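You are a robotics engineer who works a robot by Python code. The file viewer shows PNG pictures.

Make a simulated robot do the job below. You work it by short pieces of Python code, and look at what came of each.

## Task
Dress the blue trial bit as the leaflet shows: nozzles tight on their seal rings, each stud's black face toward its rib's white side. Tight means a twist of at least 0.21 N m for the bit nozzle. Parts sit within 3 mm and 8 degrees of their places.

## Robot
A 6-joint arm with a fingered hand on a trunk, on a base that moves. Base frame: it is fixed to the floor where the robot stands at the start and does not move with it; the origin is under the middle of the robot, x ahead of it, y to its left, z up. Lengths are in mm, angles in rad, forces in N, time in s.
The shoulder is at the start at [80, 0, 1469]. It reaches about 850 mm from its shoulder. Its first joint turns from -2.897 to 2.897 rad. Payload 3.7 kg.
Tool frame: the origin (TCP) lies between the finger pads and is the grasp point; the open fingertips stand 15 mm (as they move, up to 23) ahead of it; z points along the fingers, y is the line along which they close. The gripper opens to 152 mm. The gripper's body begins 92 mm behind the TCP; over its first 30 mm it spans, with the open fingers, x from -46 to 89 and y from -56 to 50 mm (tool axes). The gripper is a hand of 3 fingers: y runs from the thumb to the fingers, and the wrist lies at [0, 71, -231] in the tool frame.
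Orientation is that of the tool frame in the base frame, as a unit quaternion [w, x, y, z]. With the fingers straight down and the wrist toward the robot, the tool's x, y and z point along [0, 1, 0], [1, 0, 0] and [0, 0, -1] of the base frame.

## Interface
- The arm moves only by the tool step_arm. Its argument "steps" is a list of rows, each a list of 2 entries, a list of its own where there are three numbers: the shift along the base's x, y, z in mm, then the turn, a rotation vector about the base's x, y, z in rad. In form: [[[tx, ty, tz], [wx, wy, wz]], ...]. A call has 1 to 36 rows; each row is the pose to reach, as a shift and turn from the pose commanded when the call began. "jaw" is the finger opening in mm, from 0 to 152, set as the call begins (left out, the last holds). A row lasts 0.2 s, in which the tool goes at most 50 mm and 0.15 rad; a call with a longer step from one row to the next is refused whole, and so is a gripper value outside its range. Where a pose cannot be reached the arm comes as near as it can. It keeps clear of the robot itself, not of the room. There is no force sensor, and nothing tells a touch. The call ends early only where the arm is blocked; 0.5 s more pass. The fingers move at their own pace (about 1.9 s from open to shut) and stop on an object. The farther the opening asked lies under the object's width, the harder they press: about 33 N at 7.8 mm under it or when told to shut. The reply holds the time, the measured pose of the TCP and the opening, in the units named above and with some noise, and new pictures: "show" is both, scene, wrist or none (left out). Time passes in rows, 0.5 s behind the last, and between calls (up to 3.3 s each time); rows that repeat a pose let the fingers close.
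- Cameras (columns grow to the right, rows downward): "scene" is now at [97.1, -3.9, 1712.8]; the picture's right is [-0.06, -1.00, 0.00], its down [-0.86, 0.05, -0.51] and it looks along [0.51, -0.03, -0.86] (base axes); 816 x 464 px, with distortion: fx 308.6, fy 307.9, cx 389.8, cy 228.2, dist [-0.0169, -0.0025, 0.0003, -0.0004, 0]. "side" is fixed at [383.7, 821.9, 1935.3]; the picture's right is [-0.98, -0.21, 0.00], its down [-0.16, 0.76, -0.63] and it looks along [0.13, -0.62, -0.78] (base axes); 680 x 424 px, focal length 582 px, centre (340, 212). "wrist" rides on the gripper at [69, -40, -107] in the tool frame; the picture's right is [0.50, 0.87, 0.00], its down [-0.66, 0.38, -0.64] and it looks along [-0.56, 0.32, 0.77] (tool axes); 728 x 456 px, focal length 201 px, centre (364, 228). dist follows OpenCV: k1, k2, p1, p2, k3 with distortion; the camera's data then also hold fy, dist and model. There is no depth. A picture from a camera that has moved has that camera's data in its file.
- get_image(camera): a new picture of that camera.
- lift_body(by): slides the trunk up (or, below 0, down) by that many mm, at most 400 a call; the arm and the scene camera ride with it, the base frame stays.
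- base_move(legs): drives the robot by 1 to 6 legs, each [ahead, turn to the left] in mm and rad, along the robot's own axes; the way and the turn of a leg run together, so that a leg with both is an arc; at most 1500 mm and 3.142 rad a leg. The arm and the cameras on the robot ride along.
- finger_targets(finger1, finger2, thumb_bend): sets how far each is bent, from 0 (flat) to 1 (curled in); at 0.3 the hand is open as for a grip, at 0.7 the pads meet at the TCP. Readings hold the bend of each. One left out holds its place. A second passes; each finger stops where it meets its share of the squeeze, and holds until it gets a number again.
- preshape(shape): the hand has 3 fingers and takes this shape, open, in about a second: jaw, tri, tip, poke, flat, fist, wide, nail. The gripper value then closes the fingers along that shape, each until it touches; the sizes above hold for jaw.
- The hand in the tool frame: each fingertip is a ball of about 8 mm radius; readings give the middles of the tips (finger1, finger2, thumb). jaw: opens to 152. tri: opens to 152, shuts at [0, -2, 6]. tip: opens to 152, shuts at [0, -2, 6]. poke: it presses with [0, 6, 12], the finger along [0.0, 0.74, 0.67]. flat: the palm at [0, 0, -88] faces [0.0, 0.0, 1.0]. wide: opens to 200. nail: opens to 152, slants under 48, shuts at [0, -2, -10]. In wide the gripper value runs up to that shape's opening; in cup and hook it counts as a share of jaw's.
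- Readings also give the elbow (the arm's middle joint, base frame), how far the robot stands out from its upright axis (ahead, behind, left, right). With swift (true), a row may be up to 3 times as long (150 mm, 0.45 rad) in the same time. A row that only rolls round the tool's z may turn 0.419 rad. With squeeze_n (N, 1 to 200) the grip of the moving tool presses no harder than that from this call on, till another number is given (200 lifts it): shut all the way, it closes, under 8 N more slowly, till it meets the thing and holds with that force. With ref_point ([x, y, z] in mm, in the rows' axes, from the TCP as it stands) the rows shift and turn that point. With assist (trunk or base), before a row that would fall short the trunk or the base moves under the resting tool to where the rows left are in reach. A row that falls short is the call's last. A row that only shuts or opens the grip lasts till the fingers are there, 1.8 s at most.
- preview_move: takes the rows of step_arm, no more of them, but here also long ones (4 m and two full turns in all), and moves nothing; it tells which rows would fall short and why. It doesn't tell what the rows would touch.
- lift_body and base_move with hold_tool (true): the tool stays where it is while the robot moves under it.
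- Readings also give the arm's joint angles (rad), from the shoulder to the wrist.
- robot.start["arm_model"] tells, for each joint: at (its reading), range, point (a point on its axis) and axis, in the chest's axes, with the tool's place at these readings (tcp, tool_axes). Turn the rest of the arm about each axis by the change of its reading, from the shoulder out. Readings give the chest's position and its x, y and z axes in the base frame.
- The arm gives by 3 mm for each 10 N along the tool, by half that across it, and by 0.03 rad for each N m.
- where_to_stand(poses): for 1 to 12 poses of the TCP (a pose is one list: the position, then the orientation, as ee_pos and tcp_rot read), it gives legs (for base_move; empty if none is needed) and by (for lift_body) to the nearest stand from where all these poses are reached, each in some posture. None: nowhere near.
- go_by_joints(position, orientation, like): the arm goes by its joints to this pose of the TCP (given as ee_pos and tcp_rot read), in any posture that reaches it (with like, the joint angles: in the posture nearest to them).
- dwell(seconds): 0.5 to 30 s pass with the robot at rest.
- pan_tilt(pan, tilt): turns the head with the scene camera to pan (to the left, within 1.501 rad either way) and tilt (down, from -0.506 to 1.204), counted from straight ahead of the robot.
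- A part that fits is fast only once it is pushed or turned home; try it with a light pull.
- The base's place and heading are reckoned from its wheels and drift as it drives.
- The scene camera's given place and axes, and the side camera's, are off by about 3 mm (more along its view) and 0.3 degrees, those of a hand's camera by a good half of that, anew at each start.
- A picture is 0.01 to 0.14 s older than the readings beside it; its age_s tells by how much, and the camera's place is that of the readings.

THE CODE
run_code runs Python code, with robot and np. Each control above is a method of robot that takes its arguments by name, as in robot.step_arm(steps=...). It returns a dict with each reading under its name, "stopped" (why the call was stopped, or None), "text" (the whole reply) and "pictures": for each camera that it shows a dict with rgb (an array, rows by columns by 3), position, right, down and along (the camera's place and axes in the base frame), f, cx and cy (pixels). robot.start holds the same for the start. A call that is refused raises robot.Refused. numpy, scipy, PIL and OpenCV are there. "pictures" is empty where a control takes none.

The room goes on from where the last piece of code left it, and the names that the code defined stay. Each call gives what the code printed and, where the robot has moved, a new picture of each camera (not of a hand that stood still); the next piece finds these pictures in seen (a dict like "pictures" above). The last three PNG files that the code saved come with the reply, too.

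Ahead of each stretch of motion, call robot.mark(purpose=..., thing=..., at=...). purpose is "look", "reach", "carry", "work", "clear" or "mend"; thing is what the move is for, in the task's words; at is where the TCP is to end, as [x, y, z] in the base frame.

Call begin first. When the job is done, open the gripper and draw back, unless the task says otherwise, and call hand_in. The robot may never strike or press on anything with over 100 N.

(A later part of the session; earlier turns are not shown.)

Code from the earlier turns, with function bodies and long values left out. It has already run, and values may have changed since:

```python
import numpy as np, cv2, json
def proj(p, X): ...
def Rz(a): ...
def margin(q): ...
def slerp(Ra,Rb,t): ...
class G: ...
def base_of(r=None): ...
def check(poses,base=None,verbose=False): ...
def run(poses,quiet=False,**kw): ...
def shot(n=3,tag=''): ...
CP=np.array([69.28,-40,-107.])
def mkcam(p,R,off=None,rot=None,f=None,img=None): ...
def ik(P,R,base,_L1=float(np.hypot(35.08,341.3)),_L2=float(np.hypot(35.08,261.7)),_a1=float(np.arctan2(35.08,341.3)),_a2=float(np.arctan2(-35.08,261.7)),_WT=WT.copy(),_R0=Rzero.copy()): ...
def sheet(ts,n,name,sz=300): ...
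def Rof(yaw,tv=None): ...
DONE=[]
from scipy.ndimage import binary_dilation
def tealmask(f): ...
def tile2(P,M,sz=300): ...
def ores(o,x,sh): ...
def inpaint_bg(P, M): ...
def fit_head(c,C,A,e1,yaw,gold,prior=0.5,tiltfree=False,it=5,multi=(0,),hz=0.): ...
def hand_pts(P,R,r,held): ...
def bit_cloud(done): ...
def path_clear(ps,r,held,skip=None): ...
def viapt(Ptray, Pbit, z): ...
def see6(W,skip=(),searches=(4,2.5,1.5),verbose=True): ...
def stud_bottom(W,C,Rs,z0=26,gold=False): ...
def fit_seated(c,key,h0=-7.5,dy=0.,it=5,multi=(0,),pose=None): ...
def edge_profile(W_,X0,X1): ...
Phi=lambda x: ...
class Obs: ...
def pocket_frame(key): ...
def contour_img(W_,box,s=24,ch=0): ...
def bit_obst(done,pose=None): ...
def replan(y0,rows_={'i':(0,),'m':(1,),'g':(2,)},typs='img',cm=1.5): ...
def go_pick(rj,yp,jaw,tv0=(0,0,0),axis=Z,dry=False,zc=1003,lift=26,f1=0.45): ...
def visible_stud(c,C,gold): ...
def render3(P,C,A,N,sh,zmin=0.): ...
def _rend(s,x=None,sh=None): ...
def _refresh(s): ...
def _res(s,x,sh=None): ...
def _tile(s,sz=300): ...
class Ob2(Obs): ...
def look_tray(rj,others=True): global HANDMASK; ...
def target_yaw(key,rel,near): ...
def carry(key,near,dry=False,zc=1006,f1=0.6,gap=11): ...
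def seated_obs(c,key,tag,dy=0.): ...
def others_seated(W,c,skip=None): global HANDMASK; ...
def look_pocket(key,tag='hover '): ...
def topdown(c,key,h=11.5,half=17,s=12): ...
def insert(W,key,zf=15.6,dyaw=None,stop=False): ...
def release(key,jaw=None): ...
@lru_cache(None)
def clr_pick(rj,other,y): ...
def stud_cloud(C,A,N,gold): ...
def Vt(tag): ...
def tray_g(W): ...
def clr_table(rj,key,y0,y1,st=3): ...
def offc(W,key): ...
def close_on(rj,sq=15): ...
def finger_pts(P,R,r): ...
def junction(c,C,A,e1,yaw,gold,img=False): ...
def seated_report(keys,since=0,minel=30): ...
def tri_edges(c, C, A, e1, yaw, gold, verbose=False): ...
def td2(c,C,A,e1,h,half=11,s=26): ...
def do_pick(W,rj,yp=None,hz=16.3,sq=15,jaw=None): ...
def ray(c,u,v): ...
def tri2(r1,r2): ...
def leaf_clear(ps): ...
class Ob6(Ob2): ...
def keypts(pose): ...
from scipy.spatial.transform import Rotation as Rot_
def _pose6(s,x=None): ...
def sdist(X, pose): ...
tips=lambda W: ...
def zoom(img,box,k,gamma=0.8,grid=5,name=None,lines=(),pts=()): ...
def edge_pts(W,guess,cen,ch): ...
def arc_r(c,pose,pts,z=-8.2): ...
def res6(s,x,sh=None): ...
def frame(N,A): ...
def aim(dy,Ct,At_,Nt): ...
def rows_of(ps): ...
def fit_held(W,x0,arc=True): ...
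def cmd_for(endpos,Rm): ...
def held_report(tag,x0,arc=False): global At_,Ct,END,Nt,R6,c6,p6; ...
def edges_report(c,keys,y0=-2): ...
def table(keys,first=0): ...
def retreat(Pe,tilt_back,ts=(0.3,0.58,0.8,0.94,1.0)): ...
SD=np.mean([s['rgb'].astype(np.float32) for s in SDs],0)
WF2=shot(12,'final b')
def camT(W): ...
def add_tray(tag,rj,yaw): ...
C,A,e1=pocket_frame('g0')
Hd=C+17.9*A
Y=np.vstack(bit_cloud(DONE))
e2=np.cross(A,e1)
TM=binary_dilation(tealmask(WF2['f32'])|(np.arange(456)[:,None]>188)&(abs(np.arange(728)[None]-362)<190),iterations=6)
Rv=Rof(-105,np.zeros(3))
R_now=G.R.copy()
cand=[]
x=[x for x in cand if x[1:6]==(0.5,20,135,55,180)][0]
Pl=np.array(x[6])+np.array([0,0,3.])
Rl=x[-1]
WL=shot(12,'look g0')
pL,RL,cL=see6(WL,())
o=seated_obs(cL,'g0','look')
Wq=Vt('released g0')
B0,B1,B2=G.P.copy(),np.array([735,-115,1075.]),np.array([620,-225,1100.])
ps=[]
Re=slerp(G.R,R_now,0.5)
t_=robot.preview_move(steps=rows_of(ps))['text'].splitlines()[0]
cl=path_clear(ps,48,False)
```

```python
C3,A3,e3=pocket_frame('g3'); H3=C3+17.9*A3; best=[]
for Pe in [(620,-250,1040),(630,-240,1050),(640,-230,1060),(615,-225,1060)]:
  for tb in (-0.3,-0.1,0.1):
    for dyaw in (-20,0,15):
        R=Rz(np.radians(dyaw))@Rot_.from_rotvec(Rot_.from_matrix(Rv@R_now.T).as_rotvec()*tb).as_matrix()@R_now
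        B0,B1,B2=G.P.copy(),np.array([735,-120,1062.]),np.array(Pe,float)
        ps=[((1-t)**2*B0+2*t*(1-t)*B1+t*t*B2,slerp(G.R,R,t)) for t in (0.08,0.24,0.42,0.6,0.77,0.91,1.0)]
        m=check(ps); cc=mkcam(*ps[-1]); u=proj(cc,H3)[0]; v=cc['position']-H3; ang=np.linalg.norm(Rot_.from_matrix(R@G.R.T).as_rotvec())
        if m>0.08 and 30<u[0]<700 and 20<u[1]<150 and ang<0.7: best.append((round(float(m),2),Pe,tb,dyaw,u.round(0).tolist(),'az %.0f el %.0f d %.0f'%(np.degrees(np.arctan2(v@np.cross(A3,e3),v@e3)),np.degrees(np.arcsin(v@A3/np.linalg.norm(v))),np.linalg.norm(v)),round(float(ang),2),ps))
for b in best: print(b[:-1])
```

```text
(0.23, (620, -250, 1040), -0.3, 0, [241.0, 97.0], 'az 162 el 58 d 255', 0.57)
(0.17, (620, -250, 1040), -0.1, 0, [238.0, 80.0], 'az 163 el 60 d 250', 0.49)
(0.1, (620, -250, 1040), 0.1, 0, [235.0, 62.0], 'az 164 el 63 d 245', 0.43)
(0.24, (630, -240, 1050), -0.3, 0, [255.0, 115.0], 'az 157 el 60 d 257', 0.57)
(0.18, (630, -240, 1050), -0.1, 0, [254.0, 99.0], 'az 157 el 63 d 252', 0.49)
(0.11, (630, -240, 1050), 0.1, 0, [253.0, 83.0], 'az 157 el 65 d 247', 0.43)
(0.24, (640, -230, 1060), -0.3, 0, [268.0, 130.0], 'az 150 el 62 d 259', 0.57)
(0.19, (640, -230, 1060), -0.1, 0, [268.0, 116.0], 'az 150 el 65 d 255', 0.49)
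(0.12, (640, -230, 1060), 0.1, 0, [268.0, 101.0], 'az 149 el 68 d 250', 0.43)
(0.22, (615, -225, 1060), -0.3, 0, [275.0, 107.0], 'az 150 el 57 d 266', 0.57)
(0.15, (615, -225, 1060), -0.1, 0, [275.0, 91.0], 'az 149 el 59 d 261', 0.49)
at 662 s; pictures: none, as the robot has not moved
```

```python
ps=[b for b in best if b[1:4]==((620,-250,1040),-0.1,0)][0][-1]
t_=robot.preview_move(steps=rows_of(ps))['text'].splitlines()[0]; cl=path_clear(ps,48,False); print(t_,cl,leaf_clear(ps),[int(np.linalg.norm(b[0]-a_[0])) for a_,b in zip([(G.P,G.R)]+ps,ps)])
assert t_.startswith('every') and min(cl)>=12
robot.mark(purpose='clear',thing='blue trial bit',at=[round(float(v)) for v in ps[-1][0]])
r=run(ps,jaw=70)
WE=shot(12,'end'); pE,RE,cE=see6(WE,())
edges_report(cE,['g3','m3','i3'],y0=-4)
for k in ['g3','m3','i3','g2']:
    o=seated_obs(cE,k,'end'); print(k,'fit %.1f +-%.1f'%(o.x[2],o.sig),o.x[[0,1,3]].round(1))
SD2=np.mean([robot.get_image(camera='side')['pictures']['side']['rgb'].astype(np.float32) for _ in range(12)],0)
sheet([np.array(zoom(SD,(255,135,365,245),7,0.7,grid=0)),np.array(zoom(SD2,(255,135,365,245),7,0.7,grid=0))],2,'d.png',770)
sheet([topdown(cE,k,h=17.5 if k[0]=='g' else 15.6,s=14) for k in ['g3','m3','i3','g2']],4,'b.png',476)
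```

```text
every row is in reach [17, 28, 45, 64, 74, 90, 99] [148, 163, 181, 199, 215, 229, 238] [10, 21, 28, 36, 42, 41, 30]
t 664.0 stop None pos [618.9, -252.2, 1039.9] err [-1.1 -2.2 -0.1] rerr(deg) [ 0.2  -0.9   0.57] yaw -107.5 w 71.2 zc 1468.8
   tips [[37.6, 22.5, 5.5], [-37.8, 21.6, 6.0], [-0.1, -44.1, 6.1]] q [0.407, 0.173, 0.0, 1.864, 1.044, -1.84, 1.312]
6dof: corr [ 1.05 -0.44  0.63] [ 0.22  0.01 -0.13] med 0.07 n 0 389 | tool-cmd [-1.93 -1.54 -0.44] [ 0.28 -0.77  0.34]
g3 az 164 el 60 d 255 tri [(-4.0, 50, 12), (-4.0, 10, 12)] junction [-4.52  0.12 50.34]
m3 az -141 el 52 d 260 tri [(-18.0, 18, 12), (-6.0, 50, 12)] junction [-8.19  0.17 42.65]
i3 az -134 el 49 d 272 tri [(-16.5, 21, 12), (-6.8, 51, 12)] junction [-8.26  0.24 41.41]
g3 fit -5.5 +-2.7 [-0.6 -0.3  0.5]
m3 fit -3.9 +-2.7 [-0.3 -0.1 -1.1]
i3 fit -4.7 +-3.2 [-0.3 -0.1 -1. ]
g2 fit -10.1 +-15.8 [ 0.   0.2 -0.2]
at 664 s; pictures: scene, wrist, side, d.png, b.png
```

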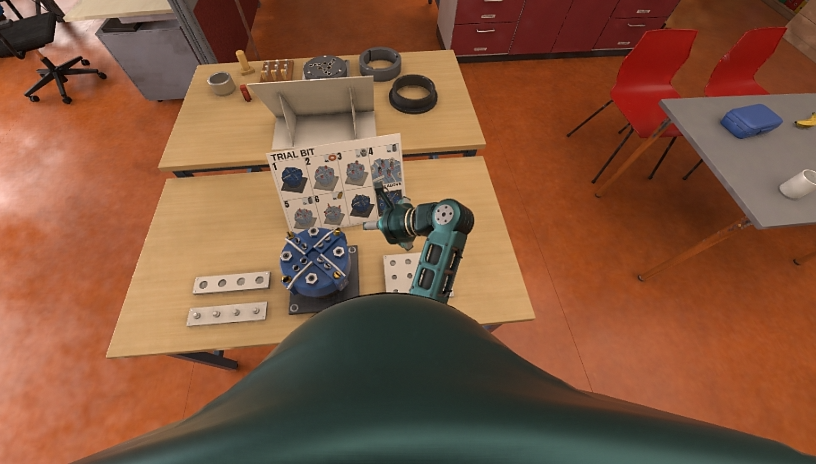

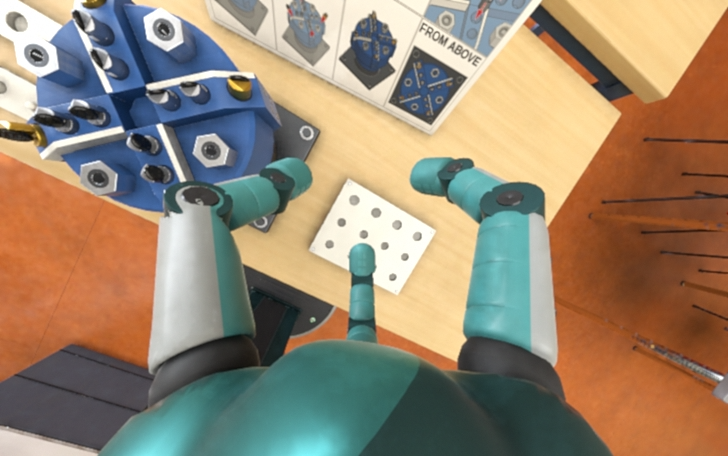

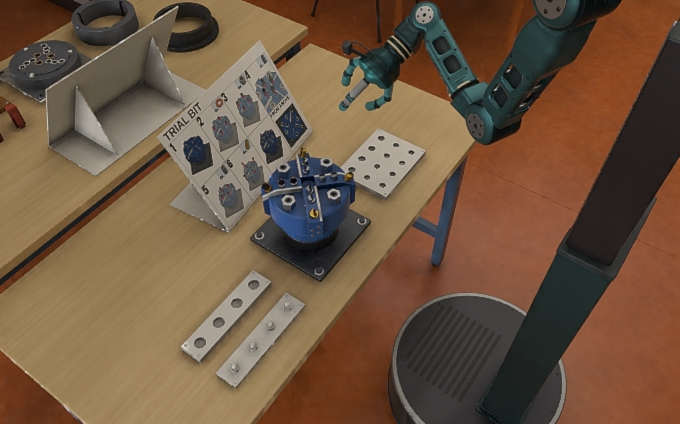

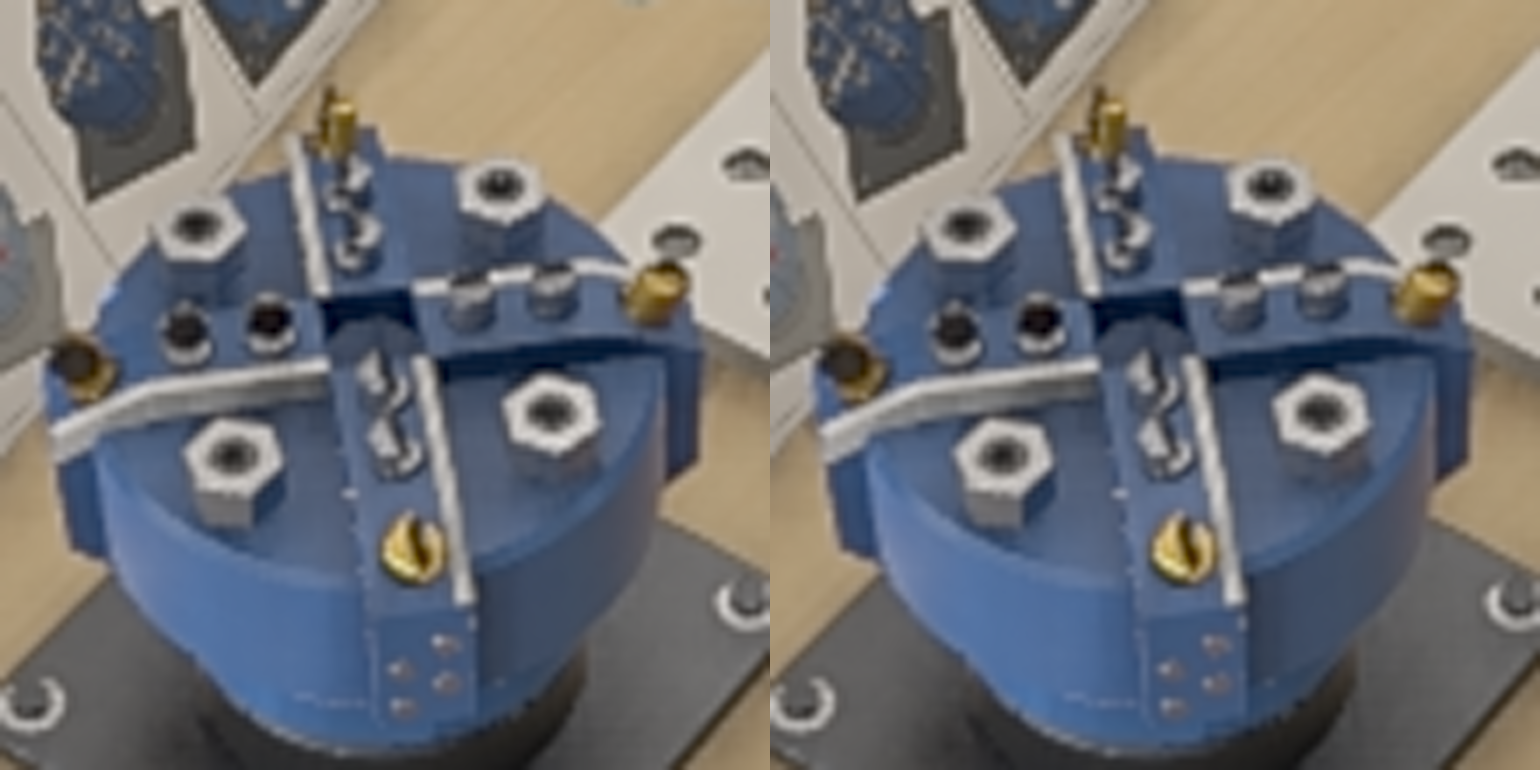

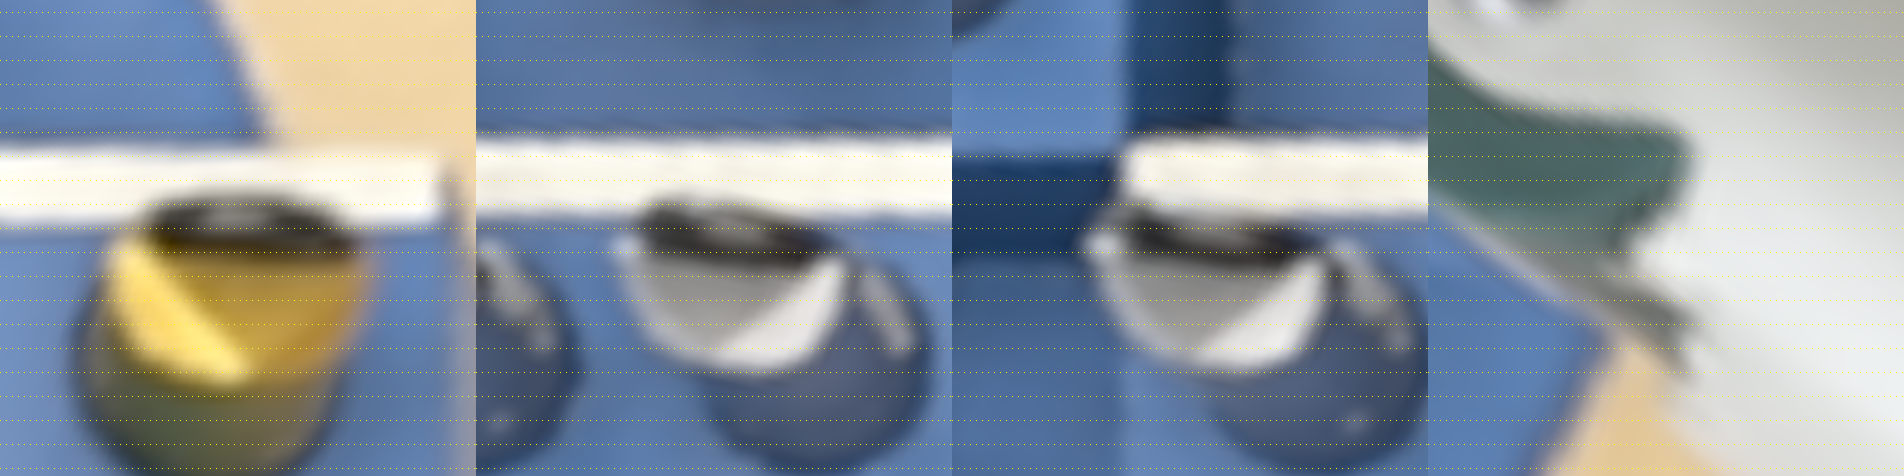

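Request:
hand_in()

```text
Handed in.
```

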